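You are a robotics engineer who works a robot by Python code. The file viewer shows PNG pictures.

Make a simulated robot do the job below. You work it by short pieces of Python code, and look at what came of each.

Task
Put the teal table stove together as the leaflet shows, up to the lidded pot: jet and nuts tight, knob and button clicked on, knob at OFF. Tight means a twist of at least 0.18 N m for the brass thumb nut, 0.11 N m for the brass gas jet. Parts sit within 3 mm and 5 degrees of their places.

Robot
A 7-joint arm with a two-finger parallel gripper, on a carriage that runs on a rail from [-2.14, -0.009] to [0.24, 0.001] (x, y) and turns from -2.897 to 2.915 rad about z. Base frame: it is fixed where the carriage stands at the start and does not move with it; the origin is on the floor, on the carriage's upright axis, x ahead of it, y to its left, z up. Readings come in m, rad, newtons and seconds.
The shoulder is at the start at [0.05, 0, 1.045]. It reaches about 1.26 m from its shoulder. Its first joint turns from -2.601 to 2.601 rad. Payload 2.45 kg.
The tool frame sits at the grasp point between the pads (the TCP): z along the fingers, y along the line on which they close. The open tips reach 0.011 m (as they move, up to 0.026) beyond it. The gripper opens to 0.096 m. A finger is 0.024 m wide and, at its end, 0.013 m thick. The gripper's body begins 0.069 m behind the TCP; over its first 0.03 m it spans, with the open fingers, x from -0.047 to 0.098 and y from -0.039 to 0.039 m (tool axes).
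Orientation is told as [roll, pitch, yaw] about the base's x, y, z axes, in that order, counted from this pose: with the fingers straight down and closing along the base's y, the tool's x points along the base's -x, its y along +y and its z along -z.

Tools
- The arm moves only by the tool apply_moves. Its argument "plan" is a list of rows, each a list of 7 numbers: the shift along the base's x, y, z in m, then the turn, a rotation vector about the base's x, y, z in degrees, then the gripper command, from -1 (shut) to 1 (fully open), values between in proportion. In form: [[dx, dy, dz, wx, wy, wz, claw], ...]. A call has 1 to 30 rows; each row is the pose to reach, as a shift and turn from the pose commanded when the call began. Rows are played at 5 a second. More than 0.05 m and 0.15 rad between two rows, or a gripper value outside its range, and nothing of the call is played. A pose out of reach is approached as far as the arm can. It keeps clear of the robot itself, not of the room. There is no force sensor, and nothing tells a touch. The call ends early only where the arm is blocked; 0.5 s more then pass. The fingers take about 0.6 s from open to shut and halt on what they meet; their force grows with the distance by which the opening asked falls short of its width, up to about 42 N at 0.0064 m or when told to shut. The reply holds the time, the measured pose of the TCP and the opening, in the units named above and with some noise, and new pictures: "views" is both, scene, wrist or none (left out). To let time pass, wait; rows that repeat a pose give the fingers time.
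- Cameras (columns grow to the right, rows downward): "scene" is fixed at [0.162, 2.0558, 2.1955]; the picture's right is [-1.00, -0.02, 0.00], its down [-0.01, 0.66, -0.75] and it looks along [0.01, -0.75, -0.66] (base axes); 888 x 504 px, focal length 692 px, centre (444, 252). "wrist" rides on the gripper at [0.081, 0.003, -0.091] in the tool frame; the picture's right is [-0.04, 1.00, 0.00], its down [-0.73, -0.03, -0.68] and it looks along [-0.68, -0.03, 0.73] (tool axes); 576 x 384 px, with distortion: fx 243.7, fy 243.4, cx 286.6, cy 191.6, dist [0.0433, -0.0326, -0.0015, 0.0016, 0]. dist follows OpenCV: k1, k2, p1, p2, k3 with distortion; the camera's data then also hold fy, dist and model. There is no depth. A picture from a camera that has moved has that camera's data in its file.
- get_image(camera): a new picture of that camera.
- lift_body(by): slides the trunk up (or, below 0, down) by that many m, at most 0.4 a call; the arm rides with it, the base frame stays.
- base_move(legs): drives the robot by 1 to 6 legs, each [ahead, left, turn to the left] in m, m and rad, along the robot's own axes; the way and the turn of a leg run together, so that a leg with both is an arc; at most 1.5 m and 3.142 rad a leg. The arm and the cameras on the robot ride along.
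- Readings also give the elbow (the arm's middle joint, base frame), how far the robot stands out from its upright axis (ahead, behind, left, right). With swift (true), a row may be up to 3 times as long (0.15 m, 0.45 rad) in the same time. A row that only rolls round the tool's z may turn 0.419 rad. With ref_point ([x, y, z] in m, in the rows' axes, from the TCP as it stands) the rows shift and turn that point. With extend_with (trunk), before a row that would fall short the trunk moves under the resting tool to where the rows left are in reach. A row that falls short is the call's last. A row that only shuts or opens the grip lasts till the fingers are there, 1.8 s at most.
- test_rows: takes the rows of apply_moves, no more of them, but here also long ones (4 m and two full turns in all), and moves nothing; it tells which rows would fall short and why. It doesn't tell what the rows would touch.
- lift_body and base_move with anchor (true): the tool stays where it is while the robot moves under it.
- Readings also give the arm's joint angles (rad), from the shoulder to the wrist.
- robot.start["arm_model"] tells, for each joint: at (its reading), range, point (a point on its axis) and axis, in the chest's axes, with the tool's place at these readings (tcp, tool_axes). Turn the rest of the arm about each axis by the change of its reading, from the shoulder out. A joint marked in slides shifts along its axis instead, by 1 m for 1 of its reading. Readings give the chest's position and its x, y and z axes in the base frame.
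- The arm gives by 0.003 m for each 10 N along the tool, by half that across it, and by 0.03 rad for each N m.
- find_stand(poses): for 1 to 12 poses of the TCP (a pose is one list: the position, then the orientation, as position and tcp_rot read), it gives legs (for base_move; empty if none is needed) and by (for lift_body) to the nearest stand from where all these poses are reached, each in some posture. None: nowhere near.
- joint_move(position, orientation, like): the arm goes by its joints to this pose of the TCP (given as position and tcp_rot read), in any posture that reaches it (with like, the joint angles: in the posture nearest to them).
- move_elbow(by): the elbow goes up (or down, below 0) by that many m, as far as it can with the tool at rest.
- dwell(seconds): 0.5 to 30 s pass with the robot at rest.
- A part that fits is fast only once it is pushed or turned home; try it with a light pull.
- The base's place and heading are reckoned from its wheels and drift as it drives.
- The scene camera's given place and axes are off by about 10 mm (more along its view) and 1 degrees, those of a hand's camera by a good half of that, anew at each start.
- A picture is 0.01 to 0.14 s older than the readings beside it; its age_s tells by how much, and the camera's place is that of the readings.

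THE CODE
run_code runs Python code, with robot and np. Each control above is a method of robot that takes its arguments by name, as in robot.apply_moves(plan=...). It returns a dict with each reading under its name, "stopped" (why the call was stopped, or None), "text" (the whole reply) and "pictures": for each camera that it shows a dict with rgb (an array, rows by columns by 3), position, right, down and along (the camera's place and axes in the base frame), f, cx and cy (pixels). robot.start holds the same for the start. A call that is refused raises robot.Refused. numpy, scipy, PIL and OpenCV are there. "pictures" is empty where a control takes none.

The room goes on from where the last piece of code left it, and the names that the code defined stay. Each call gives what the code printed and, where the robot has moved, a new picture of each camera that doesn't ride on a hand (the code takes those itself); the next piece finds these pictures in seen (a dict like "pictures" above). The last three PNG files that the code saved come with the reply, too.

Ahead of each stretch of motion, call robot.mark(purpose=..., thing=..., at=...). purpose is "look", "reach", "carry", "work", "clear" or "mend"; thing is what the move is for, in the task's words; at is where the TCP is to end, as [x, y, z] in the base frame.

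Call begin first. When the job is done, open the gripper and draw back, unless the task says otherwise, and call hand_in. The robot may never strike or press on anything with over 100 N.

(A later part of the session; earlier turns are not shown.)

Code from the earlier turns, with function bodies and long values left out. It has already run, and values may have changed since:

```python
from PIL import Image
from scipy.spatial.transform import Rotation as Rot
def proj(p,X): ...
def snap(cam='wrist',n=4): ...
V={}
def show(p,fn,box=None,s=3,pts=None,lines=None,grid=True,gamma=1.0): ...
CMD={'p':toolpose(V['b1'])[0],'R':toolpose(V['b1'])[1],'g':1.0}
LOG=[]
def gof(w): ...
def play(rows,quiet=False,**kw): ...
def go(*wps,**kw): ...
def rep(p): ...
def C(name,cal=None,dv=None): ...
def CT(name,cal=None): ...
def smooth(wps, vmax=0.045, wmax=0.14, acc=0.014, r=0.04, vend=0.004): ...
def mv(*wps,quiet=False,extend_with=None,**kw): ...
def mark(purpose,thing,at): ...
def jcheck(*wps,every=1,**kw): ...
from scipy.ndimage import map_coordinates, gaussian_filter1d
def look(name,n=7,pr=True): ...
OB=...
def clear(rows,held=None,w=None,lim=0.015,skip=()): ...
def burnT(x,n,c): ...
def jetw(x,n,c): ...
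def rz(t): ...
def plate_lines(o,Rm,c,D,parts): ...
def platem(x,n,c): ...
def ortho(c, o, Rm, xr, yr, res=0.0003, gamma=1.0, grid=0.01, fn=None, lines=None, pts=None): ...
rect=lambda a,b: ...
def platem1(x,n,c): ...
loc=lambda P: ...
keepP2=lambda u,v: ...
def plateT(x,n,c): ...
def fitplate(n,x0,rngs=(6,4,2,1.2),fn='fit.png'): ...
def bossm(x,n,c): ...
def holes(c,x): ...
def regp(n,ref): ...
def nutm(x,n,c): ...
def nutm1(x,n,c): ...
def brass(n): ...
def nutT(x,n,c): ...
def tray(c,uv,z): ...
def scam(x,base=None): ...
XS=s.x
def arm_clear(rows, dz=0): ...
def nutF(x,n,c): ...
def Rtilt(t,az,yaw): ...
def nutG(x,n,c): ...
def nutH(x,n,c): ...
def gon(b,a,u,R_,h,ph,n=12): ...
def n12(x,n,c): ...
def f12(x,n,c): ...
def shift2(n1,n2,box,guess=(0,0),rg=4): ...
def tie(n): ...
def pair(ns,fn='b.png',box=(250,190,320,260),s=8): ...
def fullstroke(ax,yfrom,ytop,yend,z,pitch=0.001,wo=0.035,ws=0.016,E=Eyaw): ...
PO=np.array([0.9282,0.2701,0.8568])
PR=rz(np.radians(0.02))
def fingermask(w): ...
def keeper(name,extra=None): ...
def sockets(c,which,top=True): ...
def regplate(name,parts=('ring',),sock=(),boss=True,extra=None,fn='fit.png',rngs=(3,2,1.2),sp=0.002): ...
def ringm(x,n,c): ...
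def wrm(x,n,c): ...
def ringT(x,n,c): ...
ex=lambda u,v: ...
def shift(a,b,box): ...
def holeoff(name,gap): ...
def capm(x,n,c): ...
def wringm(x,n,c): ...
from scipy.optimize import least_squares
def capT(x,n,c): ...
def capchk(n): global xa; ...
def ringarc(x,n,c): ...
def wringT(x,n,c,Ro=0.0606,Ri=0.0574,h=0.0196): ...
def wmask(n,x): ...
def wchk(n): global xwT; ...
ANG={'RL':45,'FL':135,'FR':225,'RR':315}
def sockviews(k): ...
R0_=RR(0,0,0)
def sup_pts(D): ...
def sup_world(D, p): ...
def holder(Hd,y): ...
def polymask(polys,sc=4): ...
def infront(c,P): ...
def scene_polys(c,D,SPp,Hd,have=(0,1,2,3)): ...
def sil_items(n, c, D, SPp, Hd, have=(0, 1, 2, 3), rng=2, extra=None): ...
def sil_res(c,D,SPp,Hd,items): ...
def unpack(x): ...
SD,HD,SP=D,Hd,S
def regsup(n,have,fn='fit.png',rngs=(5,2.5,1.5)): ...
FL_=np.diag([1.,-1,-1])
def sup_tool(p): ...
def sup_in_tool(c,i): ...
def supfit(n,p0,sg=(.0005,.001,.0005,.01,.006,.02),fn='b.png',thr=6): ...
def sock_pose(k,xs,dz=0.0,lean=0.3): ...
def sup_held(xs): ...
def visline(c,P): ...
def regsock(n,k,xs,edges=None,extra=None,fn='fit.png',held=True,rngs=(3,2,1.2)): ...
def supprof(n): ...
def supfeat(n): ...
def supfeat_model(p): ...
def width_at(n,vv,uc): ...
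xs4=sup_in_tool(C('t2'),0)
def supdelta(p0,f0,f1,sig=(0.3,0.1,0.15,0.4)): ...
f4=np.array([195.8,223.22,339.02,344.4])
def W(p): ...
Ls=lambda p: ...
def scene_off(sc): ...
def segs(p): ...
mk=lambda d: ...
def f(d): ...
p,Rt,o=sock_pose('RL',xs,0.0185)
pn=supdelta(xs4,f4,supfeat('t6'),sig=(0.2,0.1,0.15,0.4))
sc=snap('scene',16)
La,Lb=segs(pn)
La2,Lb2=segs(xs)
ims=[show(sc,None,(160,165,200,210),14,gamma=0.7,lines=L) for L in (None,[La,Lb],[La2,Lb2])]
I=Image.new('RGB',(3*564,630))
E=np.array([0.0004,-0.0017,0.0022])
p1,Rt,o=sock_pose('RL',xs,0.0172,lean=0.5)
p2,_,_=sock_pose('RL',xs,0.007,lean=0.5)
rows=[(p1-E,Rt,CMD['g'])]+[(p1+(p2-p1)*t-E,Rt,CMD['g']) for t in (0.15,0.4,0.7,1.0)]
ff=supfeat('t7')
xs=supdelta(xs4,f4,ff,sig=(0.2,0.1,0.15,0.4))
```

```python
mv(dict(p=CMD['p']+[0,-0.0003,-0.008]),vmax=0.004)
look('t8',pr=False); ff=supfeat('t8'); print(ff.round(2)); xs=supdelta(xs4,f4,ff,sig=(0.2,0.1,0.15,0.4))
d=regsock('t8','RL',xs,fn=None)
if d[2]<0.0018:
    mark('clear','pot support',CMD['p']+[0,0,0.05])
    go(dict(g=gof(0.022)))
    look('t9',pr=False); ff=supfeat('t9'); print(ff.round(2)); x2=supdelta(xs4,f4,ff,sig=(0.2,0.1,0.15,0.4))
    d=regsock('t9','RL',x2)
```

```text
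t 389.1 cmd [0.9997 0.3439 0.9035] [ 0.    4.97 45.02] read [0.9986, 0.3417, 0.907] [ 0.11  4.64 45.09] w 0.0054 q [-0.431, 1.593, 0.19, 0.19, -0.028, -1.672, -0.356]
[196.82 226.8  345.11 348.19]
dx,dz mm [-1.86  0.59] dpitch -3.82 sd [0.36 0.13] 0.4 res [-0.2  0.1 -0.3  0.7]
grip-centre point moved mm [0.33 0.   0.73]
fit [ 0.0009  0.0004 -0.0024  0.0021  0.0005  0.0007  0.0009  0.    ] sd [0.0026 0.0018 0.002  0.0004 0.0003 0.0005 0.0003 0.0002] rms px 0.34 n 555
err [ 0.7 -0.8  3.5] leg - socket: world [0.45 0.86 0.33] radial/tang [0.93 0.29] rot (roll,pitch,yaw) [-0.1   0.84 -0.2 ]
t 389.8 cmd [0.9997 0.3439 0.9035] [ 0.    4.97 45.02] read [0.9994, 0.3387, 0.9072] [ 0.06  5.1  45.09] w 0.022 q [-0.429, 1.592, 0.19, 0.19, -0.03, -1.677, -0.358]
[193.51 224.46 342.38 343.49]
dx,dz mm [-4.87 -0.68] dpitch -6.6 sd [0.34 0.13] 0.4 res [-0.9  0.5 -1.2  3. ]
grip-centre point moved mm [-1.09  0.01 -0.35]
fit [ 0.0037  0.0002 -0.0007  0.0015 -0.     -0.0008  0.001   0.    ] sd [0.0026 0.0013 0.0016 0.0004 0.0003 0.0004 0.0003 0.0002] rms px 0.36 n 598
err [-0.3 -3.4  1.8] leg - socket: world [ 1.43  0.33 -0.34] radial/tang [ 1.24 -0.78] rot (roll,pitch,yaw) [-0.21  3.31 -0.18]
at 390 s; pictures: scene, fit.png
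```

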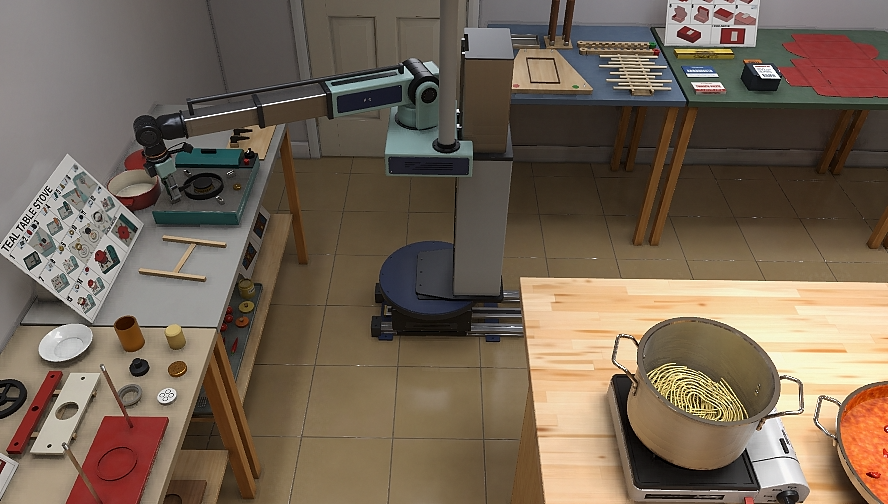

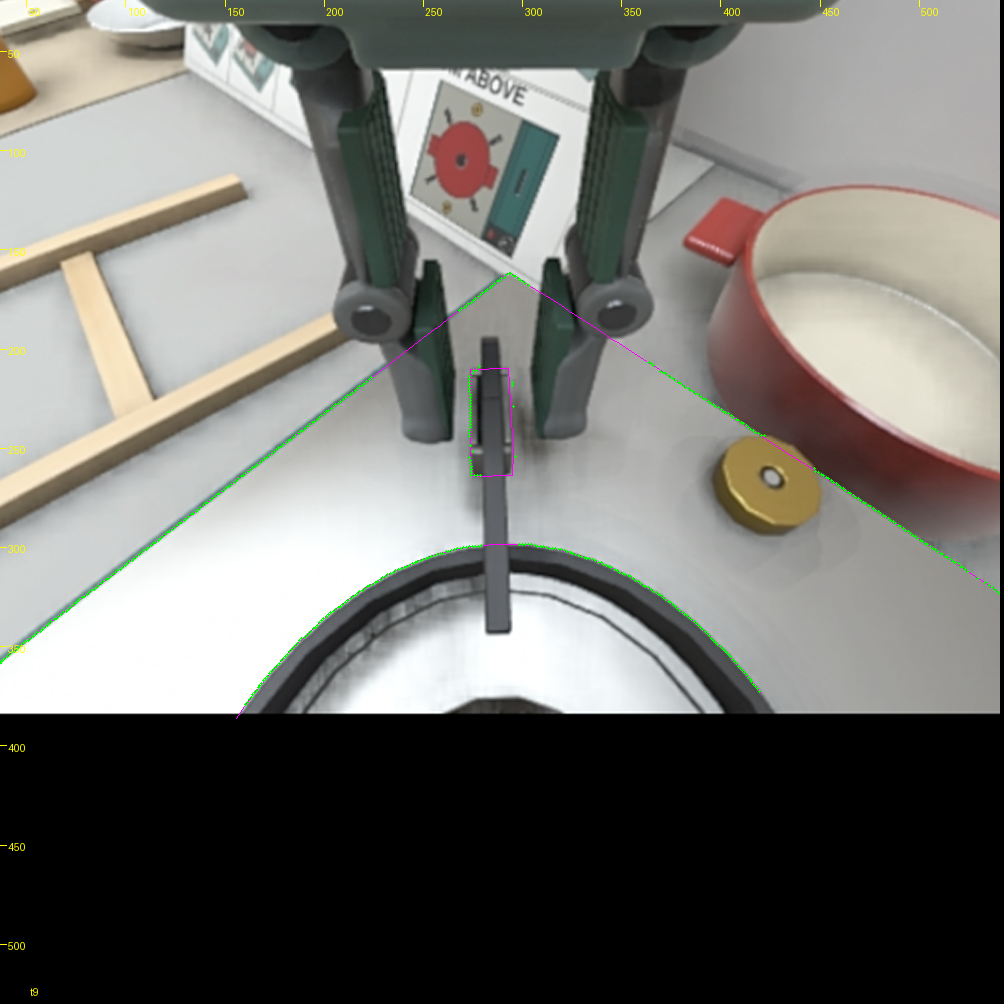

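```python
def add_sup_ob(k):
    Rs=PR@rz(np.radians(ANG[k]))
    for j,r_ in enumerate((0.045,0.06,0.075,0.09,0.105)):
        q=PO+Rs@[r_,0,0]; OB['S%s%d'%(k,j)]=('c',q[0],q[1],0.007,0.9012)
add_sup_ob('RL')
def to_sup(i,name,have,E=np.array([-0.0009,0.0015,0.0025]),mid=None):
    sg=np.array([0.9137,SP[i][1]-0.0005,0.856]); tgt=sg+[0,0,0.034]-E
    p0=CMD['p']
    wps=[dict(p=p0+[0,0,0.052],r=0.015)]+(mid or [dict(p=[0.5*p0[0]+0.5*tgt[0],0.1,0.962],R=Rot.from_rotvec(0.65*Rot.from_matrix(R0_@CMD['R'].T).as_rotvec()).as_matrix()@CMD['R'],r=0.06)])+[dict(p=tgt+[0,0.003,0.04],R=R0_,r=0.03),dict(p=tgt)]
    rows=smooth(wps,acc=0.012); clear(rows,lim=0.02); jcheck(*wps)
    mark('reach','pot support',sg)
    play(rows); look(name,pr=False); return regsup(name,have,rngs=(6,3,1.5))
c=to_sup(1,'t10',(1,2,3))
```

```text
clearance mm (row of 14): {'sockRL': (15.2, 0), 'SRL2': (9.0, 0), 'SRL3': (3.8, 0), 'SRL4': (3.5, 0), 'sup2': (13.2, 13)}
14 rows; min [-0.43  1.57  0.1   0.1  -0.03 -1.73 -0.35] max [ 0.08  1.67  0.19  0.19  0.   -1.57 -0.08] end [ 0.08  1.57  0.1   0.1   0.   -1.57 -0.08] OK max step [0.06 0.04 0.01 0.01 0.   0.04 0.04]
t 393.1 cmd [ 0.9146 -0.052   0.8875] [-0.  0.  0.] read [0.9135, -0.0559, 0.8905] [-0.11  0.17  0.23] w 0.022 q [0.087, 1.576, 0.105, 0.105, -0.002, -1.58, -0.089]
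regsup dv [-0.8  0.9 -0.2 -0.8  2.2  0.2] rms 0.63 tp [ 0.913  -0.0524  0.8907] [-0.14  0.23  0.22] err [-1.6 -0.4  3.2]
at 393 s; pictures: scene, fit.png
```

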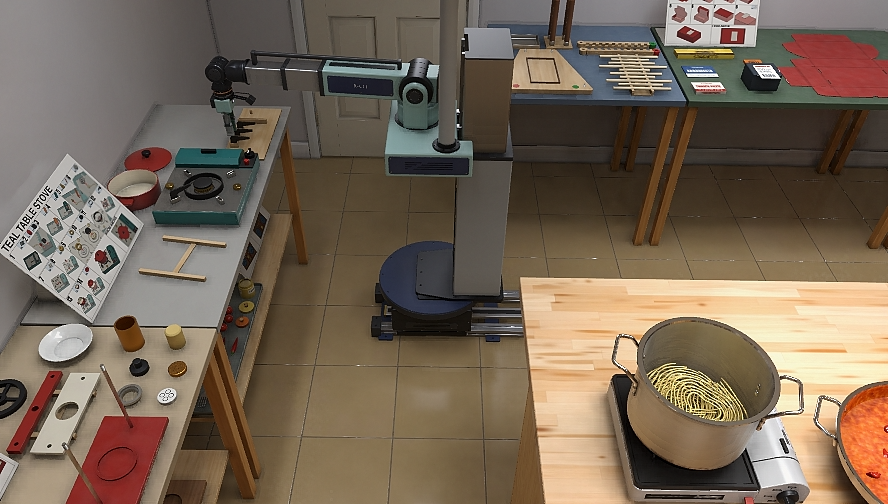

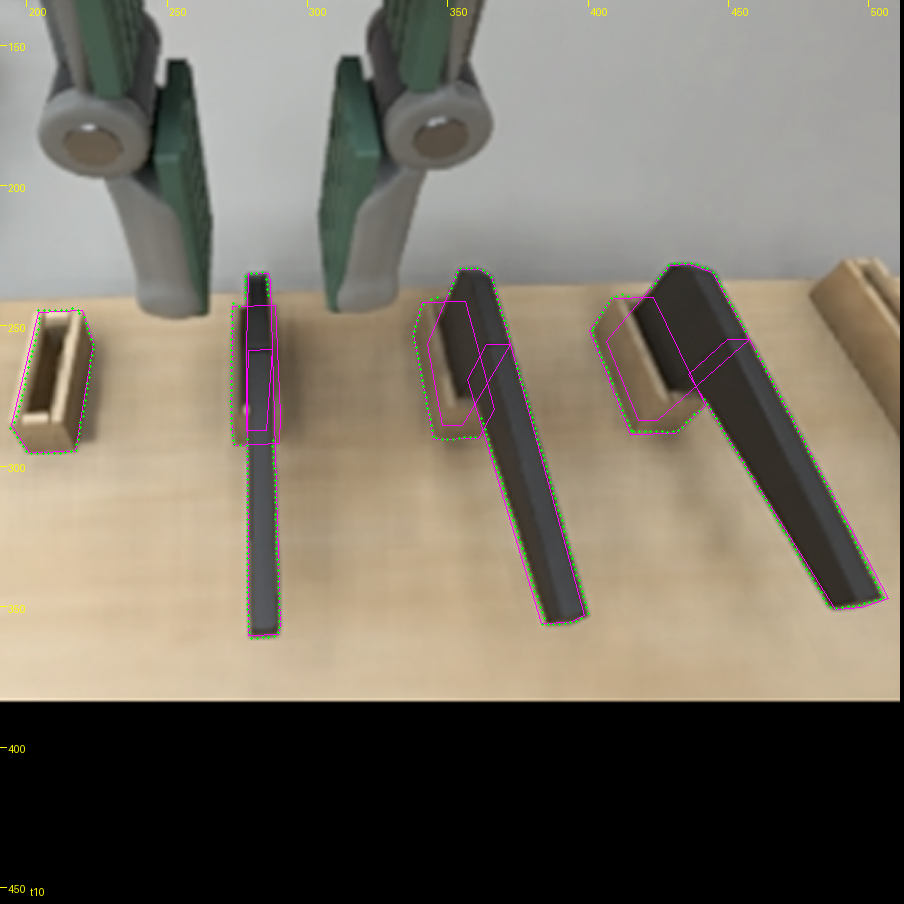

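```python
def supfeat(n,p):
    fm=supfeat_model(p); ct=CT(n); Rm=Rot.from_rotvec(p[3:]).as_matrix()@FL_
    uv=proj(ct,np.array([[-0.008,0,SD['H']],[SD['L'],0,SD['H']]])@Rm.T+p[:3])
    v=np.arange(170,365,0.25); u=uv[0,0]+(v-uv[0,1])*(uv[1,0]-uv[0,0])/(uv[1,1]-uv[0,1])
    g=V[n]['rgb'].astype(float).mean(2); pr=np.mean([map_coordinates(g,[v,u+du],order=3) for du in np.arange(-2,2.1,0.5)],0)
    d=gaussian_filter1d(pr,2,order=1); dd=gaussian_filter1d(pr,3,order=2)
    def pk(a,lo,hi):
        m=(v>=lo)&(v<=hi); i=np.where(m)[0][np.argmax(a[m])]; return v[i]+0.25*0.5*(a[i-1]-a[i+1])/(a[i-1]-2*a[i]+a[i+1])
    far=pk(-d,fm[0]-4,fm[0]+6); seam=pk(dd,fm[1]-5,fm[1]+9); bot=pk(d,fm[3]-5,fm[3]+11); top=pk(-d,bot-8.5,bot-2.2); return np.array([far,seam,top,bot])
def grab_sup(i,c,have,nm):
    want=np.array([0.9140-0.007,SP[i][1]-0.0006,0.8565]); d=want-c['tp']; print('d',d)
    d=d*[1,0.7,1]+[0,0,0.001]
    mv(dict(p=CMD['p']+d*[1,1,0.5],r=0.01),dict(p=CMD['p']+d),vmax=0.018)
    look(nm+'a',pr=False); c=regsup(nm+'a',have,rngs=(6,3,1.5))
    x0=sup_in_tool(c,i); print('in tool',(x0[:3]*1e3).round(1),np.degrees(x0[3:]).round(1))
    if abs(x0[1])>0.0025 or not 0.047<x0[2]<0.053: print('CHECK'); return x0,None
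    x0[[1,3,5]]=[-0.0003,0,0.003]
    go(dict(g=-1)); look(nm+'b',pr=False); f0=supfeat(nm+'b',x0); print('model',supfeat_model(x0).round(2),'seen',f0.round(2))
    return x0,f0
xs0,f0=grab_sup(1,c,(1,2,3),'t11')
if f0 is not None:
    OB.pop('sup2',None)
    mark('carry','pot support',sock_pose('FL',xs0)[0])
    mv(dict(p=CMD['p']+[0,0,0.03]),vmax=0.012)
    look('t12',pr=False); ff=supfeat('t12',xs0); print(ff.round(2)); xs=supdelta(xs0,f0,ff,sig=(0.2,0.1,0.15,0.4))
    pair(['t11a','t11b','t12'],'a.png',box=(255,170,320,345),s=6)
```

```text
d [-0.006   0.0018 -0.0342]
t 394.0 cmd [ 0.9086 -0.0508  0.8543] [-0.  0.  0.] read [0.91, -0.0533, 0.859] [-0.11  0.17  0.29] w 0.022 q [0.084, 1.527, 0.103, 0.103, -0.002, -1.529, -0.086]
regsup dv [-0.9  0.4 -2.2 -2.1  2.9 -0.4] rms 0.59 tp [ 0.9079 -0.0491  0.8577] [-0.19  0.19  0.18] err [-0.6  1.7  3.4]
in tool [-6.3 -0.8 51.5] [-1.8 -1.7  0.4]
t 394.8 cmd [ 0.9086 -0.0508  0.8543] [-0.  0.  0.] read [0.9102, -0.0535, 0.8589] [-0.11  0.11  0.29] w 0.0052 q [0.084, 1.527, 0.103, 0.103, -0.002, -1.529, -0.086]
model [191.07 216.45 321.72 326.8 ] seen [191.21 216.14 322.5  328.45]
t 396.0 cmd [ 0.9086 -0.0508  0.8843] [-0.  0.  0.] read [0.9072, -0.0533, 0.8876] [-0.11  0.17  0.29] w 0.0052 q [0.084, 1.571, 0.101, 0.101, -0.002, -1.574, -0.086]
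[191.18 216.18 322.55 328.43]
dx,dz mm [-0.13  0.05] dpitch -0.12 sd [0.47 0.19] 0.42 res [ 0. -0.  0. -0.]
grip-centre point moved mm [-0.05  0.    0.05]
at 396 s; pictures: scene, fit.png, a.png
```

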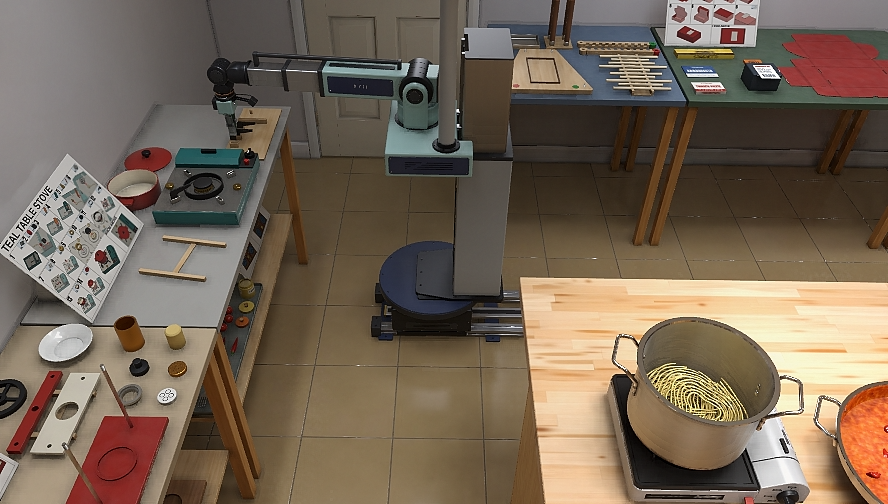

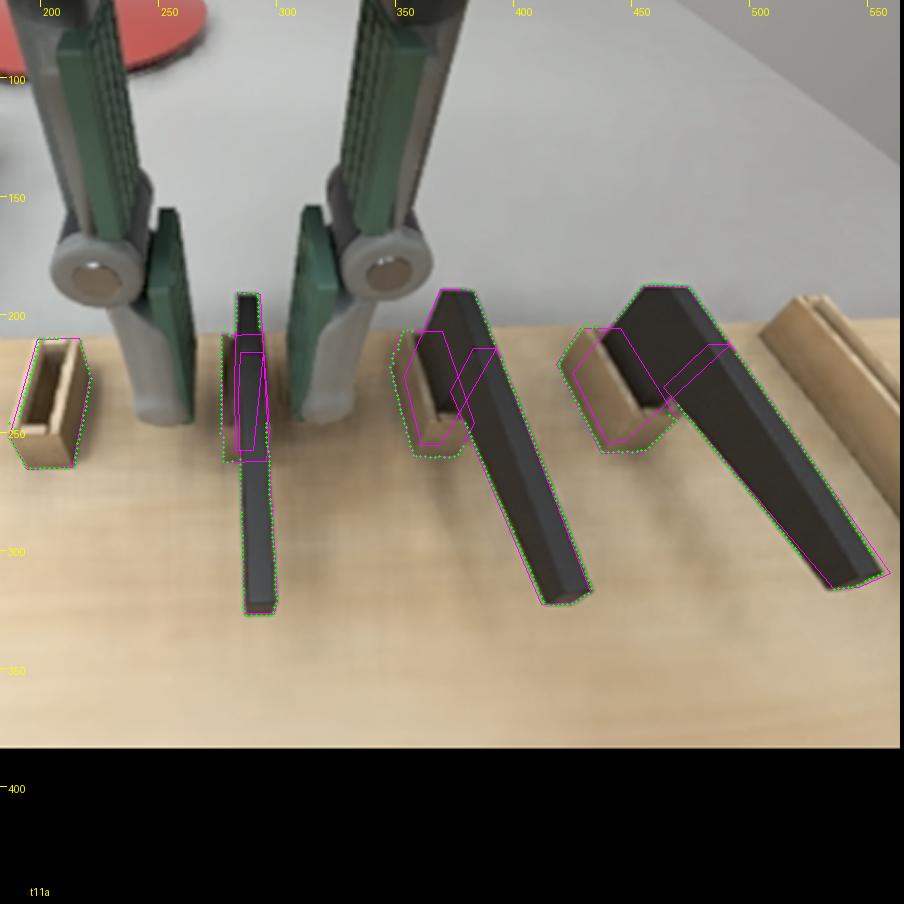

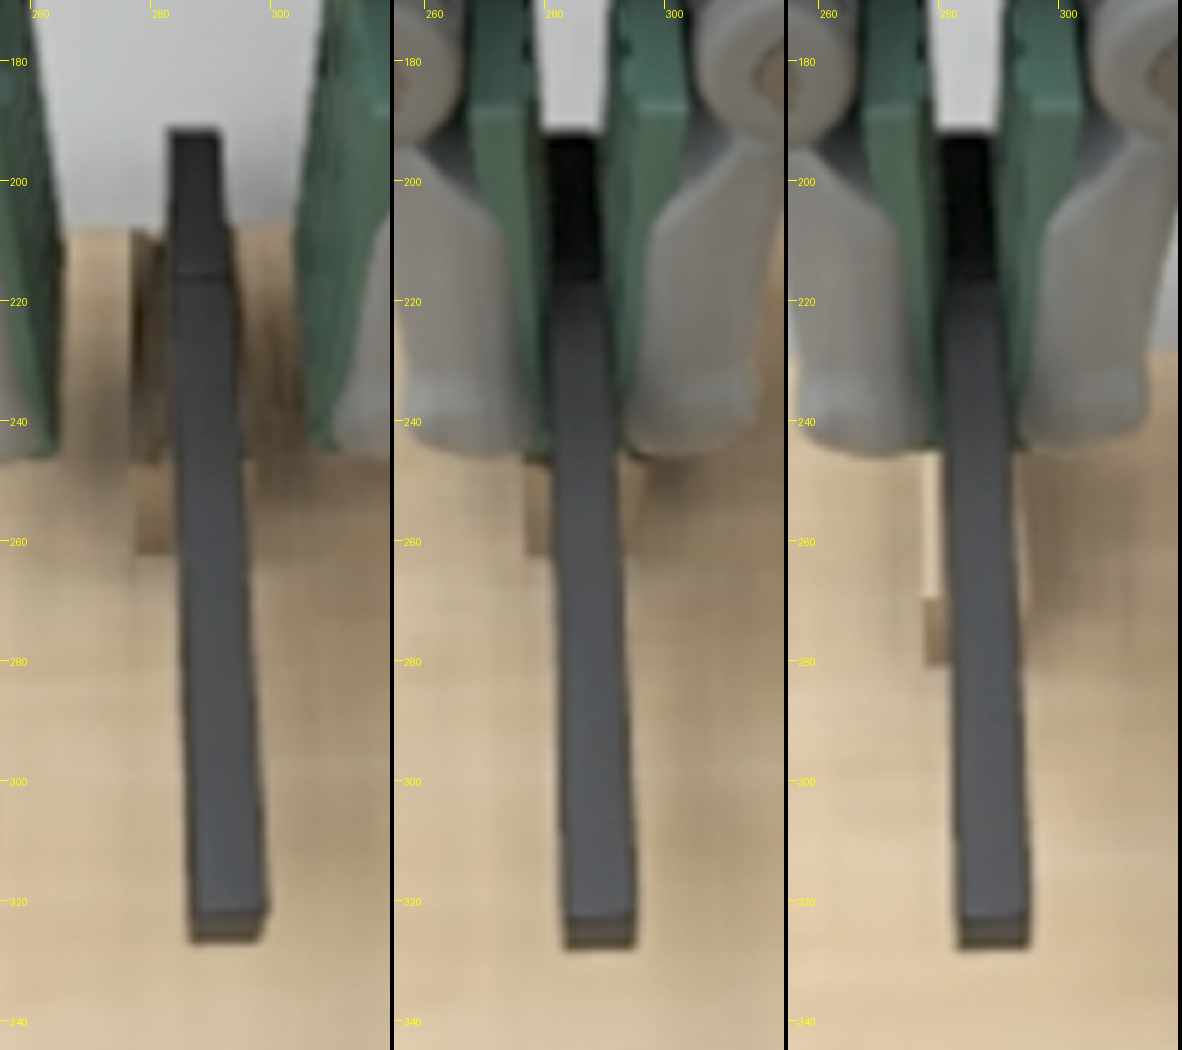

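```python
def carry_sup(k,xs,name,E=np.array([0.0005,-0.0012,0.003]),via=None):
    p,Rt,o=sock_pose(k,xs,0.0235,lean=0.5); tgt=p-E; p0=CMD['p']
    rv=Rot.from_matrix(Rt@CMD['R'].T).as_rotvec(); Ri=lambda t:Rot.from_rotvec(rv*t).as_matrix()@CMD['R']
    up=np.array([p0[0],p0[1]+0.015,0.968]); top=np.array([tgt[0],tgt[1],0.972])
    wps=[dict(p=up,R=Ri(0.12),r=0.04),dict(p=top+(up-top)*0.12*np.array([1,1,0]),R=Ri(0.9),r=0.03),dict(p=tgt+[0,0,0.022],R=Rt,r=0.02),dict(p=tgt)]
    rows=smooth(wps,acc=0.01); clear(rows,held=sup_held(xs),w=0.005,lim=0.02); jcheck(*wps)
    play(rows); look(name,pr=False)
def sup_state(name,k,fn='fit.png'):
    global xs
    ff=supfeat(name,xs); print('features',ff.round(2),'at grasp',f0.round(2))
    if np.abs(ff-f0)[[0,2]].max()>0.5: xs=supdelta(xs0,f0,ff,sig=(0.2,0.3,0.15,0.5))
    return regsock(name,k,xs,fn=fn)
carry_sup('FL',xs,'t13'); d=sup_state('t13','FL')
pair(['t12','t13'],'a.png',box=(255,170,320,345),s=6)
```

```text
clearance mm (row of 21): {'held:hold2': (17.7, 0), 'held:sockFL': (6.7, 20)}
20 rows; min [-0.51  1.59  0.1   0.1  -0.02 -1.7  -1.85] max [ 0.08  1.7   0.12  0.12 -0.   -1.6  -0.14] end [-0.51  1.63  0.12  0.12 -0.02 -1.62 -1.85] OK max step [0.04 0.06 0.   0.   0.   0.06 0.12]
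t 400.5 cmd [0.8604 0.3381 0.929 ] [  0.     1.3  135.02] read [0.8593, 0.3371, 0.9306] [  0.     1.38 135.05] w 0.0052 q [-0.506, 1.634, 0.119, 0.119, -0.023, -1.627, -1.85]
features [190.93 216.04 322.7  331.18] at grasp [191.21 216.14 322.5  328.45]
fit [ 0.0003  0.0009 -0.0017  0.0002 -0.0002 -0.0006 -0.0001 -0.    ] sd [0.0015 0.0026 0.0019 0.0004 0.0004 0.0005 0.0003 0.0002] rms px 0.2 n 572
err [-1.  -0.7  1.5] leg - socket: world [-1.53  0.5  22.  ] radial/tang [1.43 0.73] rot (roll,pitch,yaw) [-0.02  0.46 -0.18]
at 400 s; pictures: scene, fit.png, a.png
```

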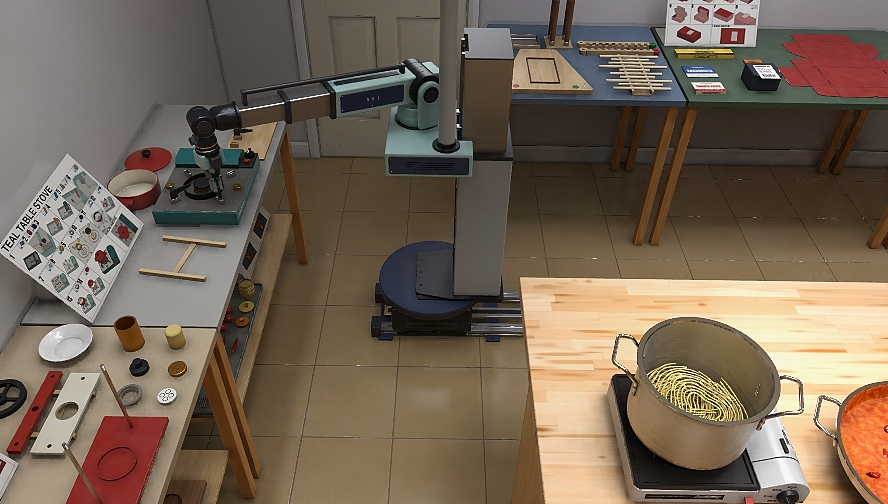

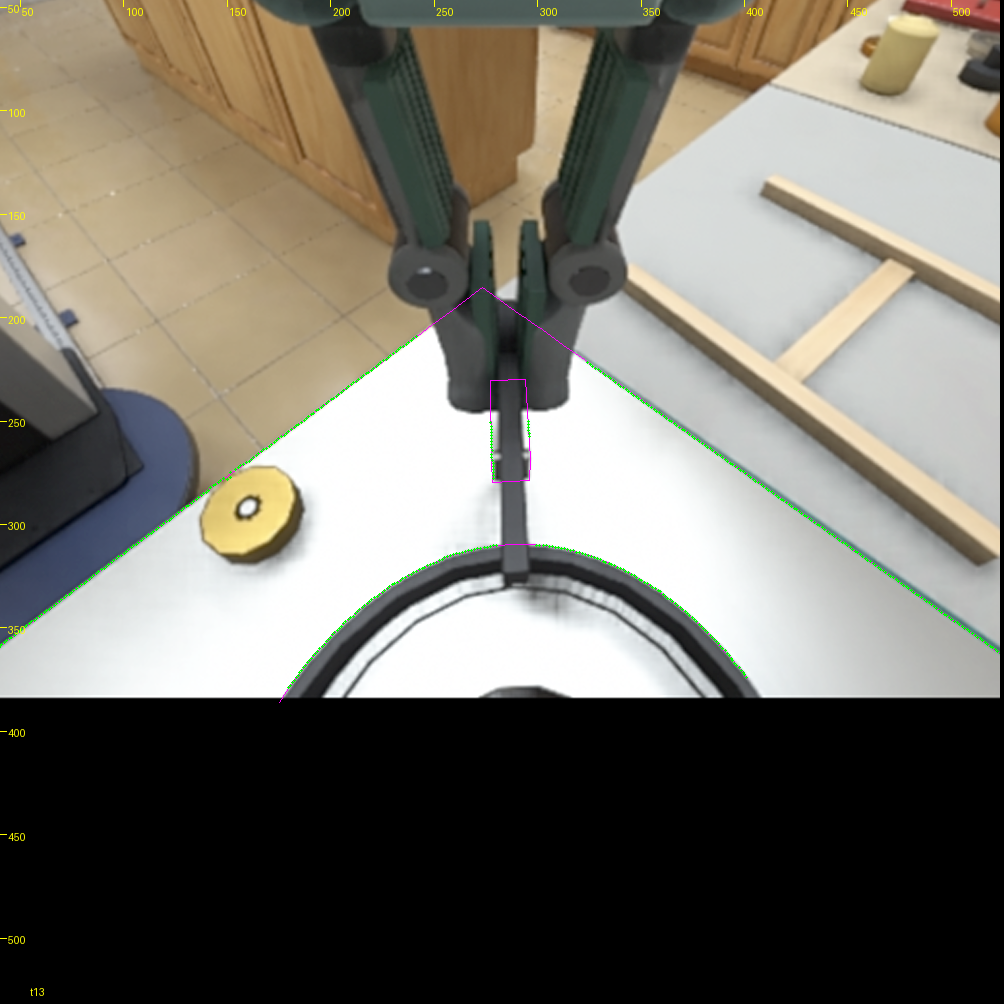

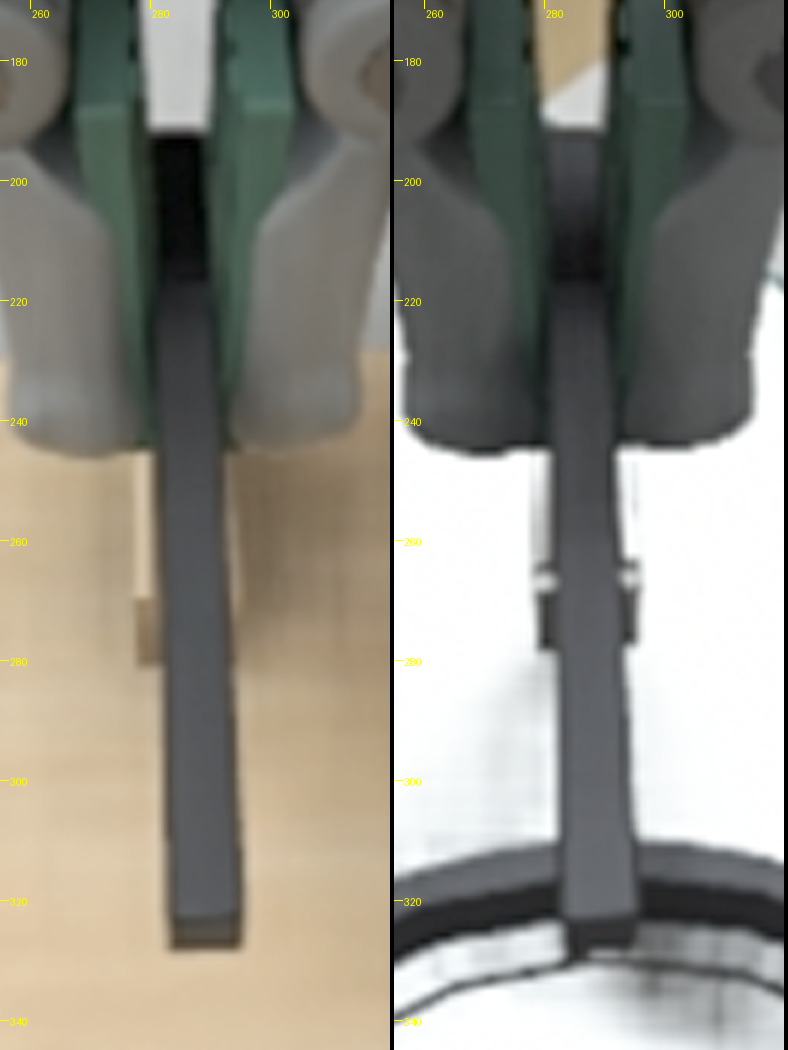

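```python
def insert(k,d,nm):
    Rs=PR@rz(np.radians(ANG[k])); aim=Rs@[0.0003,0,0]
    mv(dict(p=CMD['p']+np.r_[(aim-d)[:2]*0.85,0.0178-d[2]]),vmax=0.004)
    look(nm+'a',pr=False); d=sup_state(nm+'a',k,fn=None); e=(Rs.T@(d-aim))[:2]
    if np.abs(e).max()>0.0011: print('NOT LINED UP'); return d,False
    p=CMD['p'].copy(); lat=np.r_[(aim-d)[:2]*0.5,0]
    play([(p+lat+[0,0,-z],CMD['R'],CMD['g']) for z in (0.0015,0.004,0.007,0.010)])
    look(nm+'b',pr=False); d=sup_state(nm+'b',k,fn=None)
    if d[2]>0.012: print('NOT IN'); return d,False
    mv(dict(p=CMD['p']+[0,0,-d[2]-0.0008]),vmax=0.004)
    look(nm+'c',pr=False); d=sup_state(nm+'c',k); return d,d[2]<0.0018
d,ok=insert('FL',d,'t14'); print(ok)
```

```text
t 401.2 cmd [0.8616 0.3378 0.9248] [  0.     1.3  135.02] read [0.8603, 0.3341, 0.9262] [  0.     1.26 134.93] w 0.0052 q [-0.504, 1.627, 0.119, 0.119, -0.023, -1.621, -1.852]
features [191.04 216.1  322.7  328.36] at grasp [191.21 216.14 322.5  328.45]
fit [ 0.0004  0.0007 -0.0005  0.0002 -0.0006 -0.0006 -0.0001 -0.    ] sd [0.0017 0.0022 0.0015 0.0004 0.0004 0.0005 0.0003 0.0002] rms px 0.18 n 583
err [-0.8 -1.7  1.1] leg - socket: world [-0.27 -0.75 17.37] radial/tang [-0.34  0.72] rot (roll,pitch,yaw) [-0.02  0.55 -0.22]
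t 402.4 cmd [0.8616 0.3383 0.9148] [  0.     1.3  135.02] read [0.8607, 0.3358, 0.9175] [ -0.23   1.2  135.05] w 0.0052 q [-0.504, 1.614, 0.119, 0.119, -0.019, -1.606, -1.852]
features [191.03 215.88 322.66 328.37] at grasp [191.21 216.14 322.5  328.45]
fit [ 0.0005  0.002  -0.0009 -0.0003 -0.0005 -0.0003  0.     -0.    ] sd [0.002  0.0029 0.0021 0.0004 0.0004 0.0004 0.0002 0.0002] rms px 0.22 n 593
err [-1.4 -1.1  2.3] leg - socket: world [-0.75  0.53  8.6 ] radial/tang [0.9  0.15] rot (roll,pitch,yaw) [ 0.17  0.66 -0.19]
t 403.3 cmd [0.8616 0.3383 0.9054] [  0.     1.3  135.02] read [0.8592, 0.3359, 0.9091] [ -0.11   1.09 135.05] w 0.0052 q [-0.504, 1.602, 0.119, 0.119, -0.019, -1.593, -1.852]
features [191.06 215.91 322.66 328.32] at grasp [191.21 216.14 322.5  328.45]
fit [ 0.0005  0.002  -0.0008  0.      0.     -0.0002 -0.      0.    ] sd [0.0019 0.0027 0.0021 0.0003 0.0003 0.0004 0.0002 0.0002] rms px 0.23 n 591
err [-1.4 -0.9  3.2] leg - socket: world [-0.9   0.81  0.12] radial/tang [1.21 0.06] rot (roll,pitch,yaw) [ 0.09  0.79 -0.21]
True
at 403 s; pictures: scene, fit.png
```

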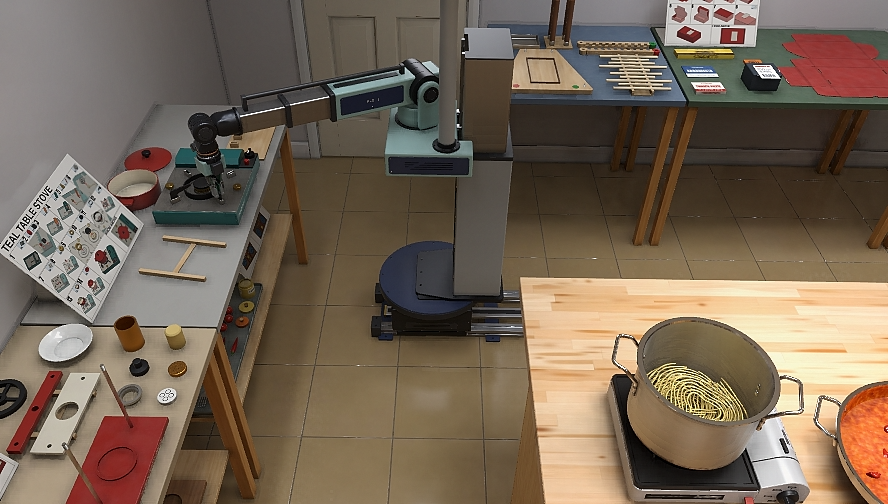

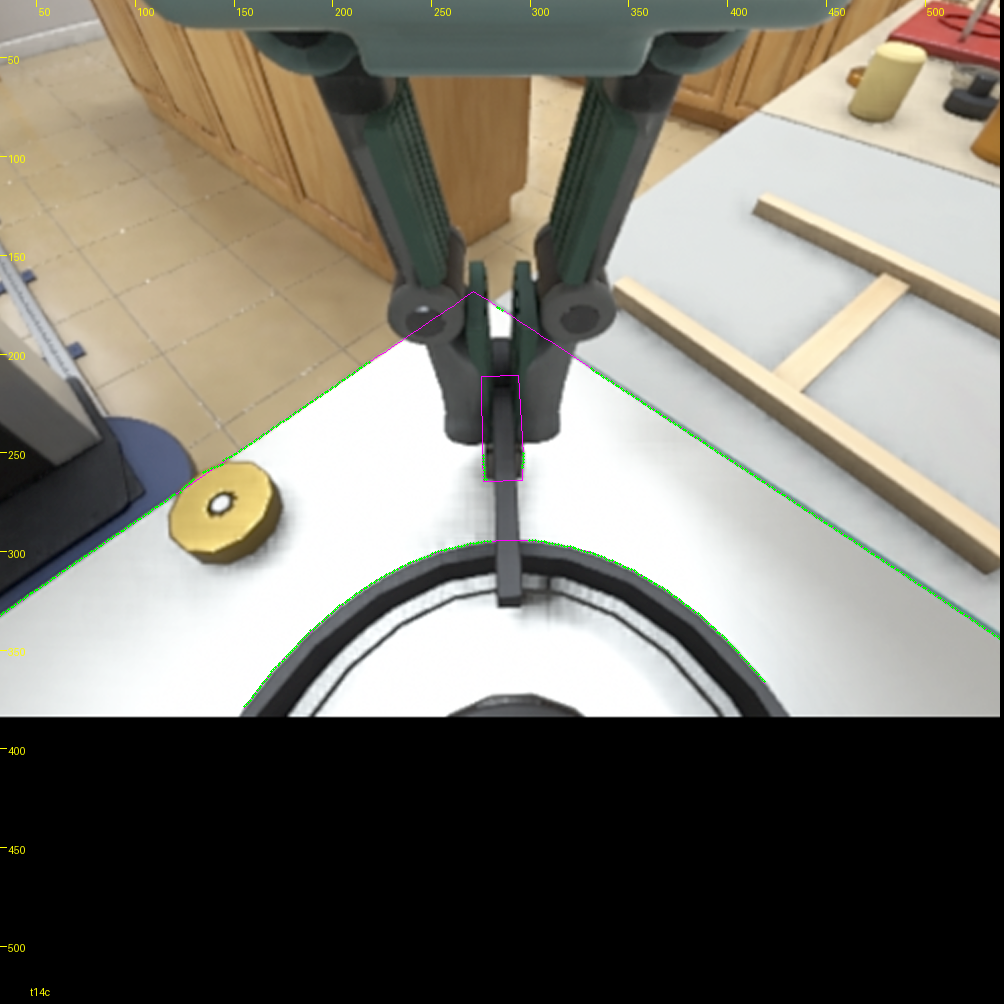

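```python
mark('clear','pot support',CMD['p']+[0,0,0.05])
go(dict(g=gof(0.022))); look('t15',n=4,pr=False); add_sup_ob('FL')
c=to_sup(2,'t16',(2,3),E=np.array([0.0055,0.0003,0.003]))
show(V['t15'],'a.png',(200,150,380,350),4,gamma=0.8)
```

```text
t 404.0 cmd [0.8616 0.3383 0.9054] [  0.     1.3  135.02] read [0.8598, 0.3342, 0.9093] [ -0.06   1.38 135.1 ] w 0.022 q [-0.504, 1.602, 0.119, 0.119, -0.021, -1.595, -1.852]
clearance mm (row of 22): {'sockFL': (17.6, 0), 'SFL1': (16.3, 0), 'SFL2': (5.1, 0), 'SFL3': (4.0, 0), 'SFL4': (3.7, 0), 'sup3': (13.1, 21)}
22 rows; min [-0.51  1.57  0.09  0.09 -0.02 -1.69 -1.85] max [ 0.16  1.68  0.12  0.12  0.   -1.57 -0.15] end [ 0.16  1.57  0.1   0.1   0.   -1.57 -0.15] OK max step [0.05 0.04 0.   0.   0.   0.04 0.11]
t 409.0 cmd [ 0.9082 -0.1008  0.887 ] [-0.  0.  0.] read [0.9076, -0.1027, 0.8899] [ 0.06  0.23 -0.06] w 0.022 q [0.161, 1.574, 0.105, 0.105, 0.0, -1.578, -0.157]
regsup dv [-7.6  1.3 -3.9 -1.1  2.7  2. ] rms 0.75 tp [ 0.9069 -0.1     0.8917] [-0.41  0.27 -0.25] err [-1.3  0.8  4.7]
at 409 s; pictures: scene, fit.png, a.png
```

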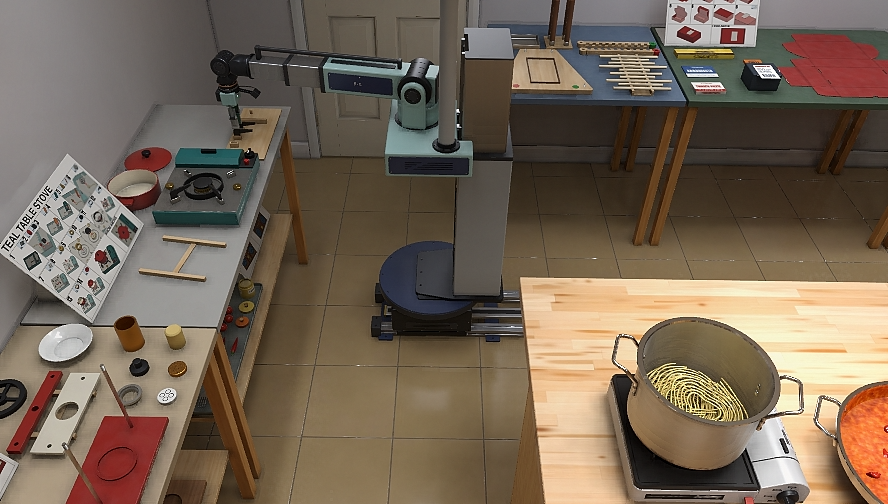

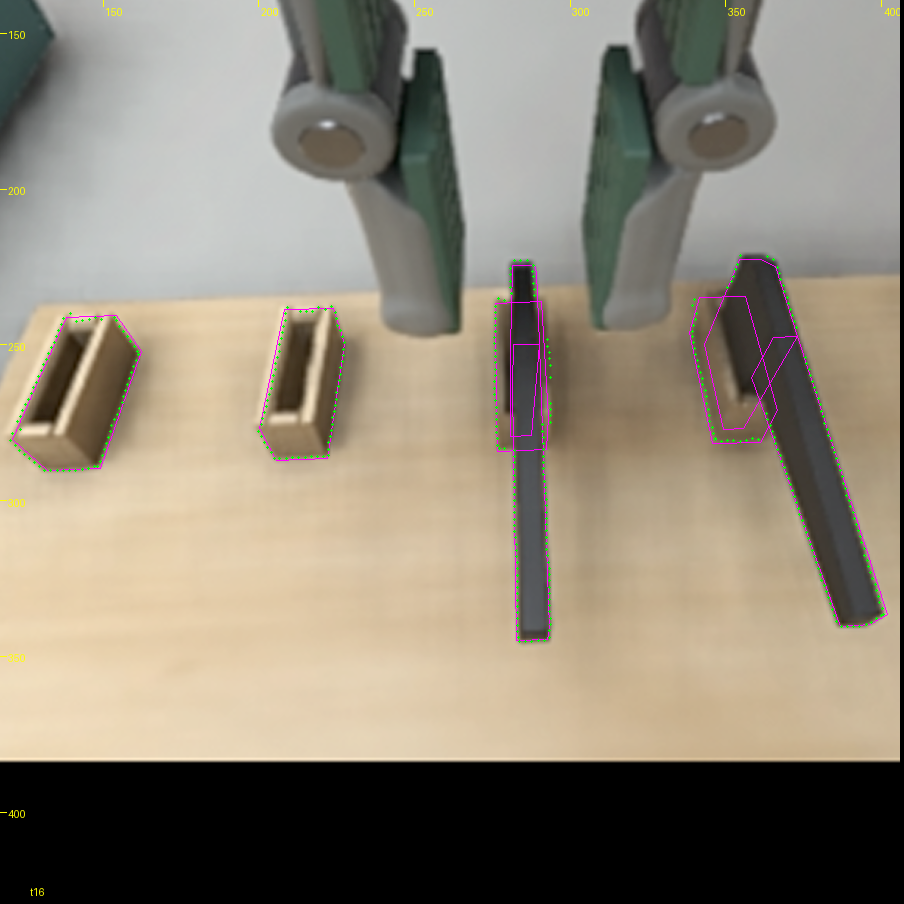

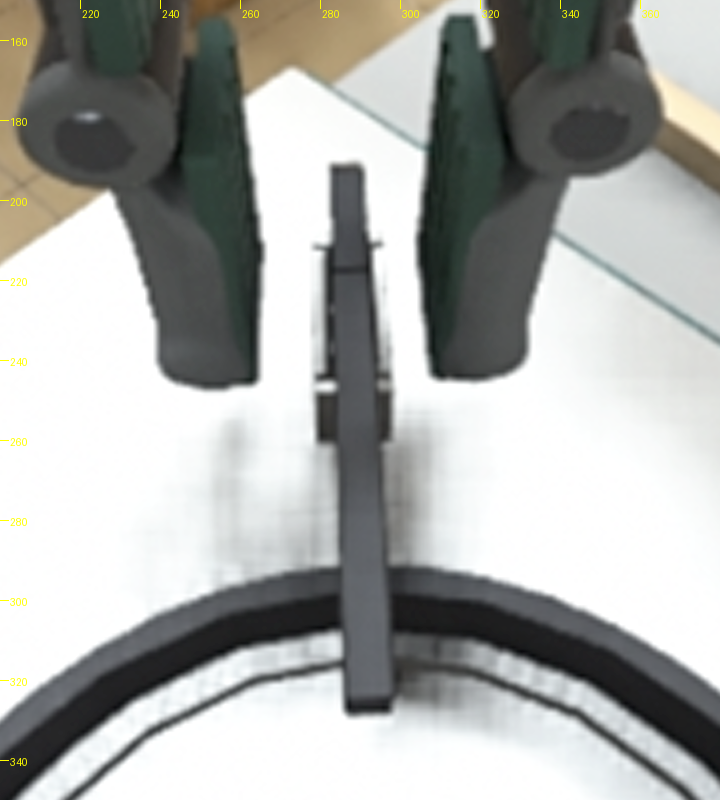

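```python
FOFF=np.array([0,-0.23,0.6,1.5])
def absfit(x0,f):
    mk=lambda d:np.array([d[0],x0[1],d[1],0,d[2],x0[5]])
    s=least_squares(lambda d:np.r_[(supfeat_model(mk(d))+FOFF-f)/[0.2,0.2,0.25,0.3],(d[2]+np.radians(1.7))/np.radians(0.15),(d[:2]-x0[[0,2]])/0.002],x0[[0,2,4]],x_scale=[.001,.001,.02])
    print('by features',(s.x[:2]*1e3).round(2),np.degrees(s.x[2]).round(2),'res',s.fun.round(1)); return mk(s.x)
c=dict(c); c['tp']=np.array([0.9070,-0.1003,0.8900])
xs0,f0=grab_sup(2,c,(2,3),'t17')
if f0 is not None:
    xs0=absfit(xs0,f0); OB.pop('sup3',None)
    mark('carry','pot support',sock_pose('FR',xs0)[0])
    mv(dict(p=CMD['p']+[0,0,0.03]),vmax=0.012)
    look('t18',pr=False); ff=supfeat('t18',xs0); print(ff.round(2)); xs=supdelta(xs0,f0,ff,sig=(0.2,0.1,0.15,0.4))
    pair(['t17a','t17b','t18'],'a.png',box=(255,170,320,345),s=6)
```

```text
d [ 0.     -0.0003 -0.0335]
t 409.9 cmd [ 0.9082 -0.101   0.8545] [-0.  0.  0.] read [0.9078, -0.1038, 0.8579] [ 0.06  0.23 -0.06] w 0.022 q [0.161, 1.525, 0.105, 0.105, 0.0, -1.529, -0.159]
regsup dv [-6.6 13.7 -7.  -0.1  2.6  1.6] rms 1.11 tp [ 0.9074 -0.1002  0.8587] [-0.31  0.98 -0.42] err [-0.8  0.8  4.2]
in tool [-7.5  0.6 52.3] [-1.3 -2.5  0.2]
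t 410.6 cmd [ 0.9082 -0.101   0.8545] [-0.  0.  0.] read [0.9078, -0.1037, 0.8579] [ 0.17  0.23 -0.06] w 0.005 q [0.161, 1.525, 0.105, 0.105, 0.0, -1.529, -0.159]
model [191.06 216.72 321.21 325.96] seen [188.84 211.36 319.28 325.12]
by features [-6.44 49.11] -1.43 res [-5.3  6.  -1.5  0.4  1.8  0.5 -1.6]
t 411.8 cmd [ 0.9082 -0.101   0.8845] [-0.  0.  0.] read [0.908, -0.1042, 0.888] [ 0.17  0.23 -0.06] w 0.0 q [0.159, 1.573, 0.105, 0.105, 0.0, -1.576, -0.157]
[184.15 217.59 319.6  323.41]
dx,dz mm [-19.16   1.55] dpitch -22.48 sd [0.25 0.31] 0.47 res [  4.   -2.5   5.3 -12.2]
grip-centre point moved mm [-6.61  0.02  4.37]
at 412 s; pictures: scene, fit.png, a.png
```

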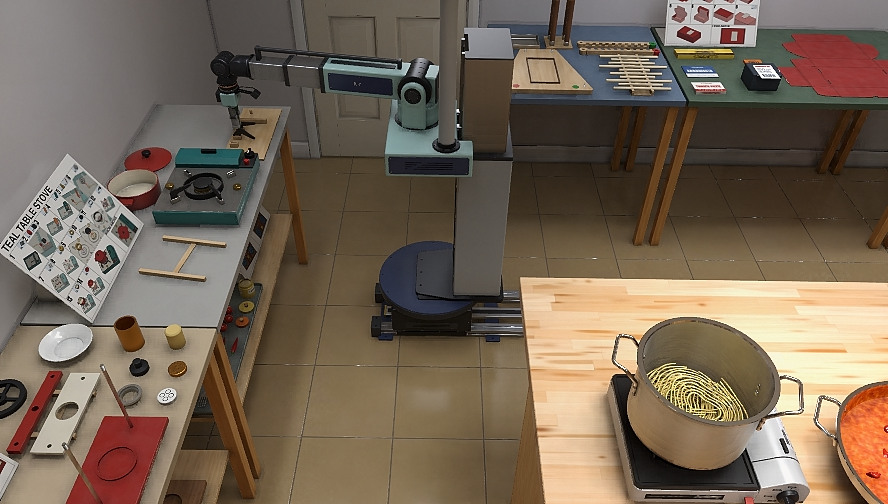

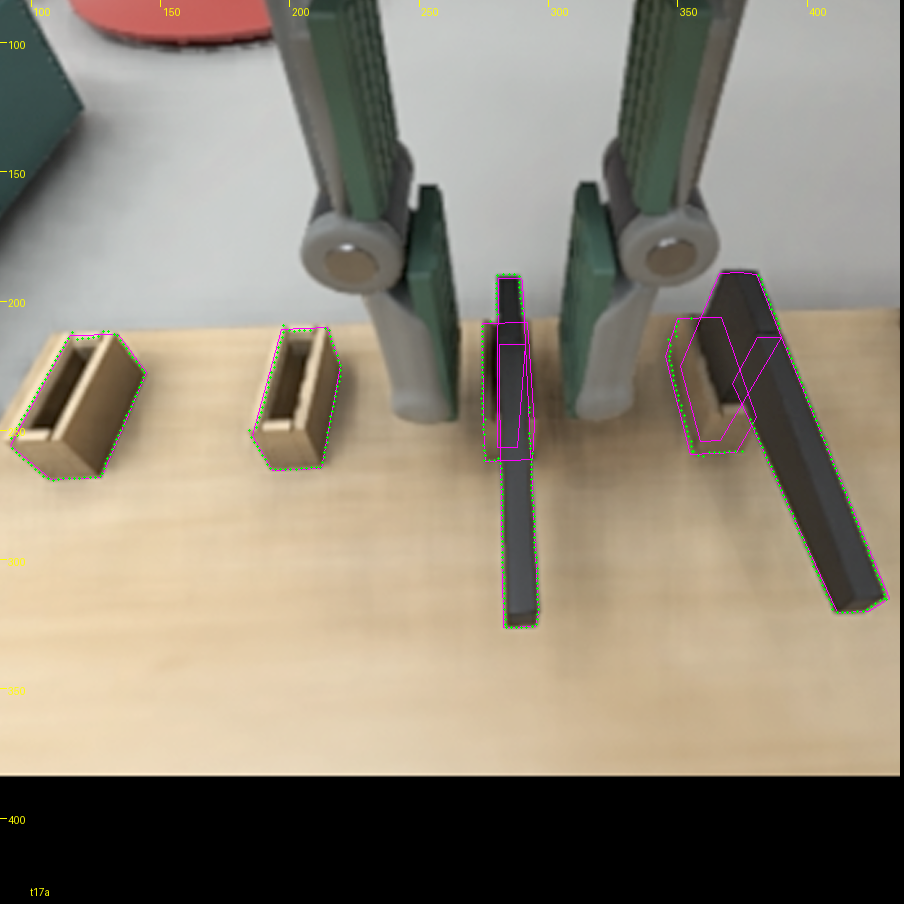

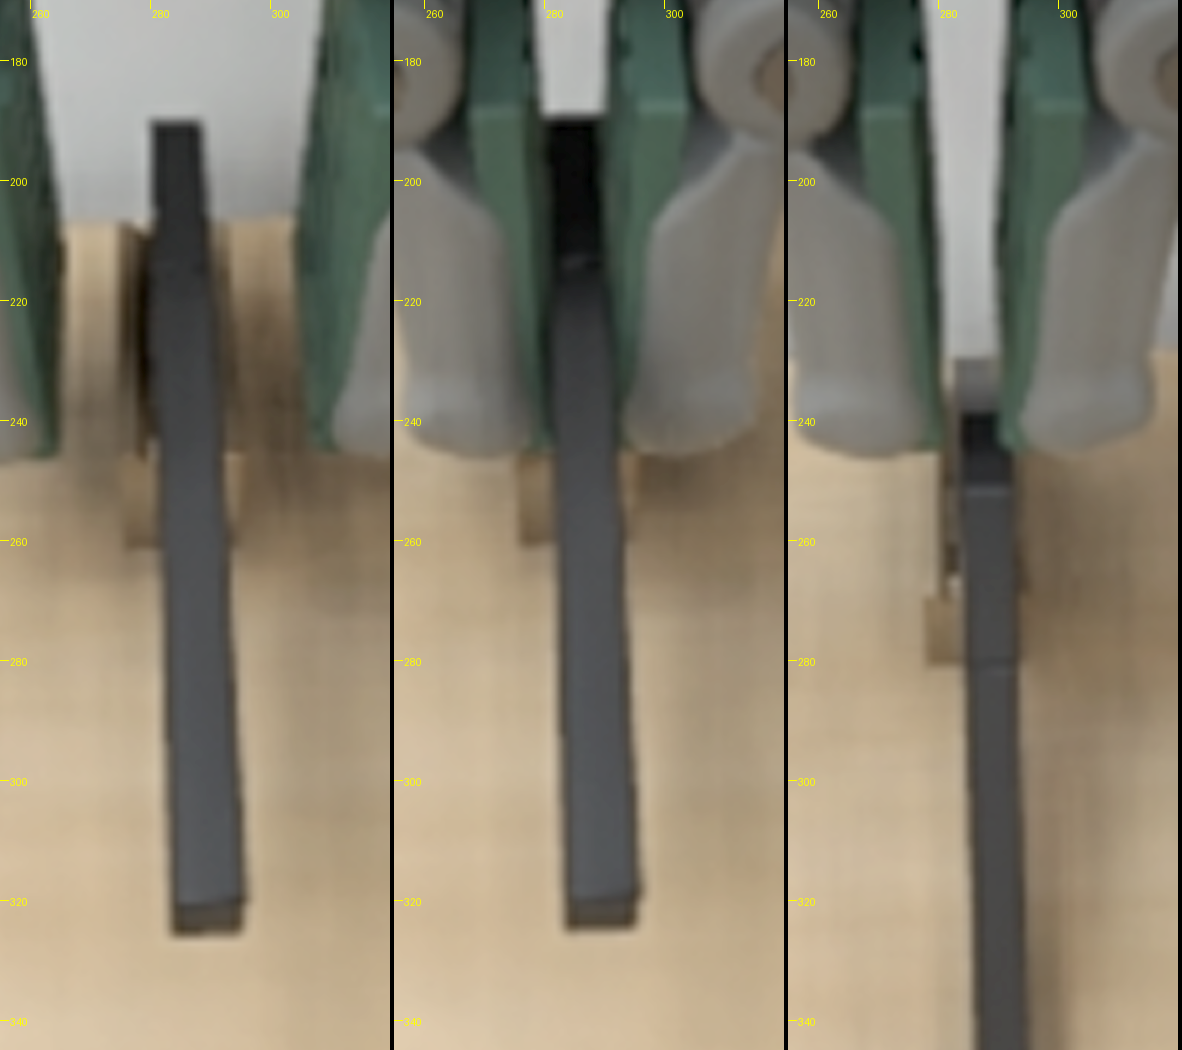

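```python
show(V['t18'],'a.png',(100,150,480,384),4,gamma=0.7)
sc=snap('scene',16); show(sc,'b.png',(210,100,290,165),14,gamma=0.7)
print(LOG[-1][1]['text'])
```

```text
time_s: 411.8
position: [0.908, -0.1042, 0.888]
tcp_rot: [0.003, 0.004, -0.001]
grip_width: 0.0
joint angles: [0.159, 1.573, 0.105, 0.105, 0.0, -1.576, -0.157]
elbow: [0.8107, -0.0861, 1.1036]
joints allow a turn about the tool's z of: [3.142, -2.793]
trunk travel left (down, up): [-0.61, 0.1]
robot x, y, heading: [0.2004, 0.0014, -0.002]
stands out: [0.757, 2.549, 0.316, 0.218]
chest position: [0.1976, 0.0011, 1.1039]
chest axes: [[1.0, 0.0023, 0.0], [-0.0023, 1.0, 0.0], [0.0, 0.0, 1.0]]
at 412 s; pictures: a.png, b.png
```

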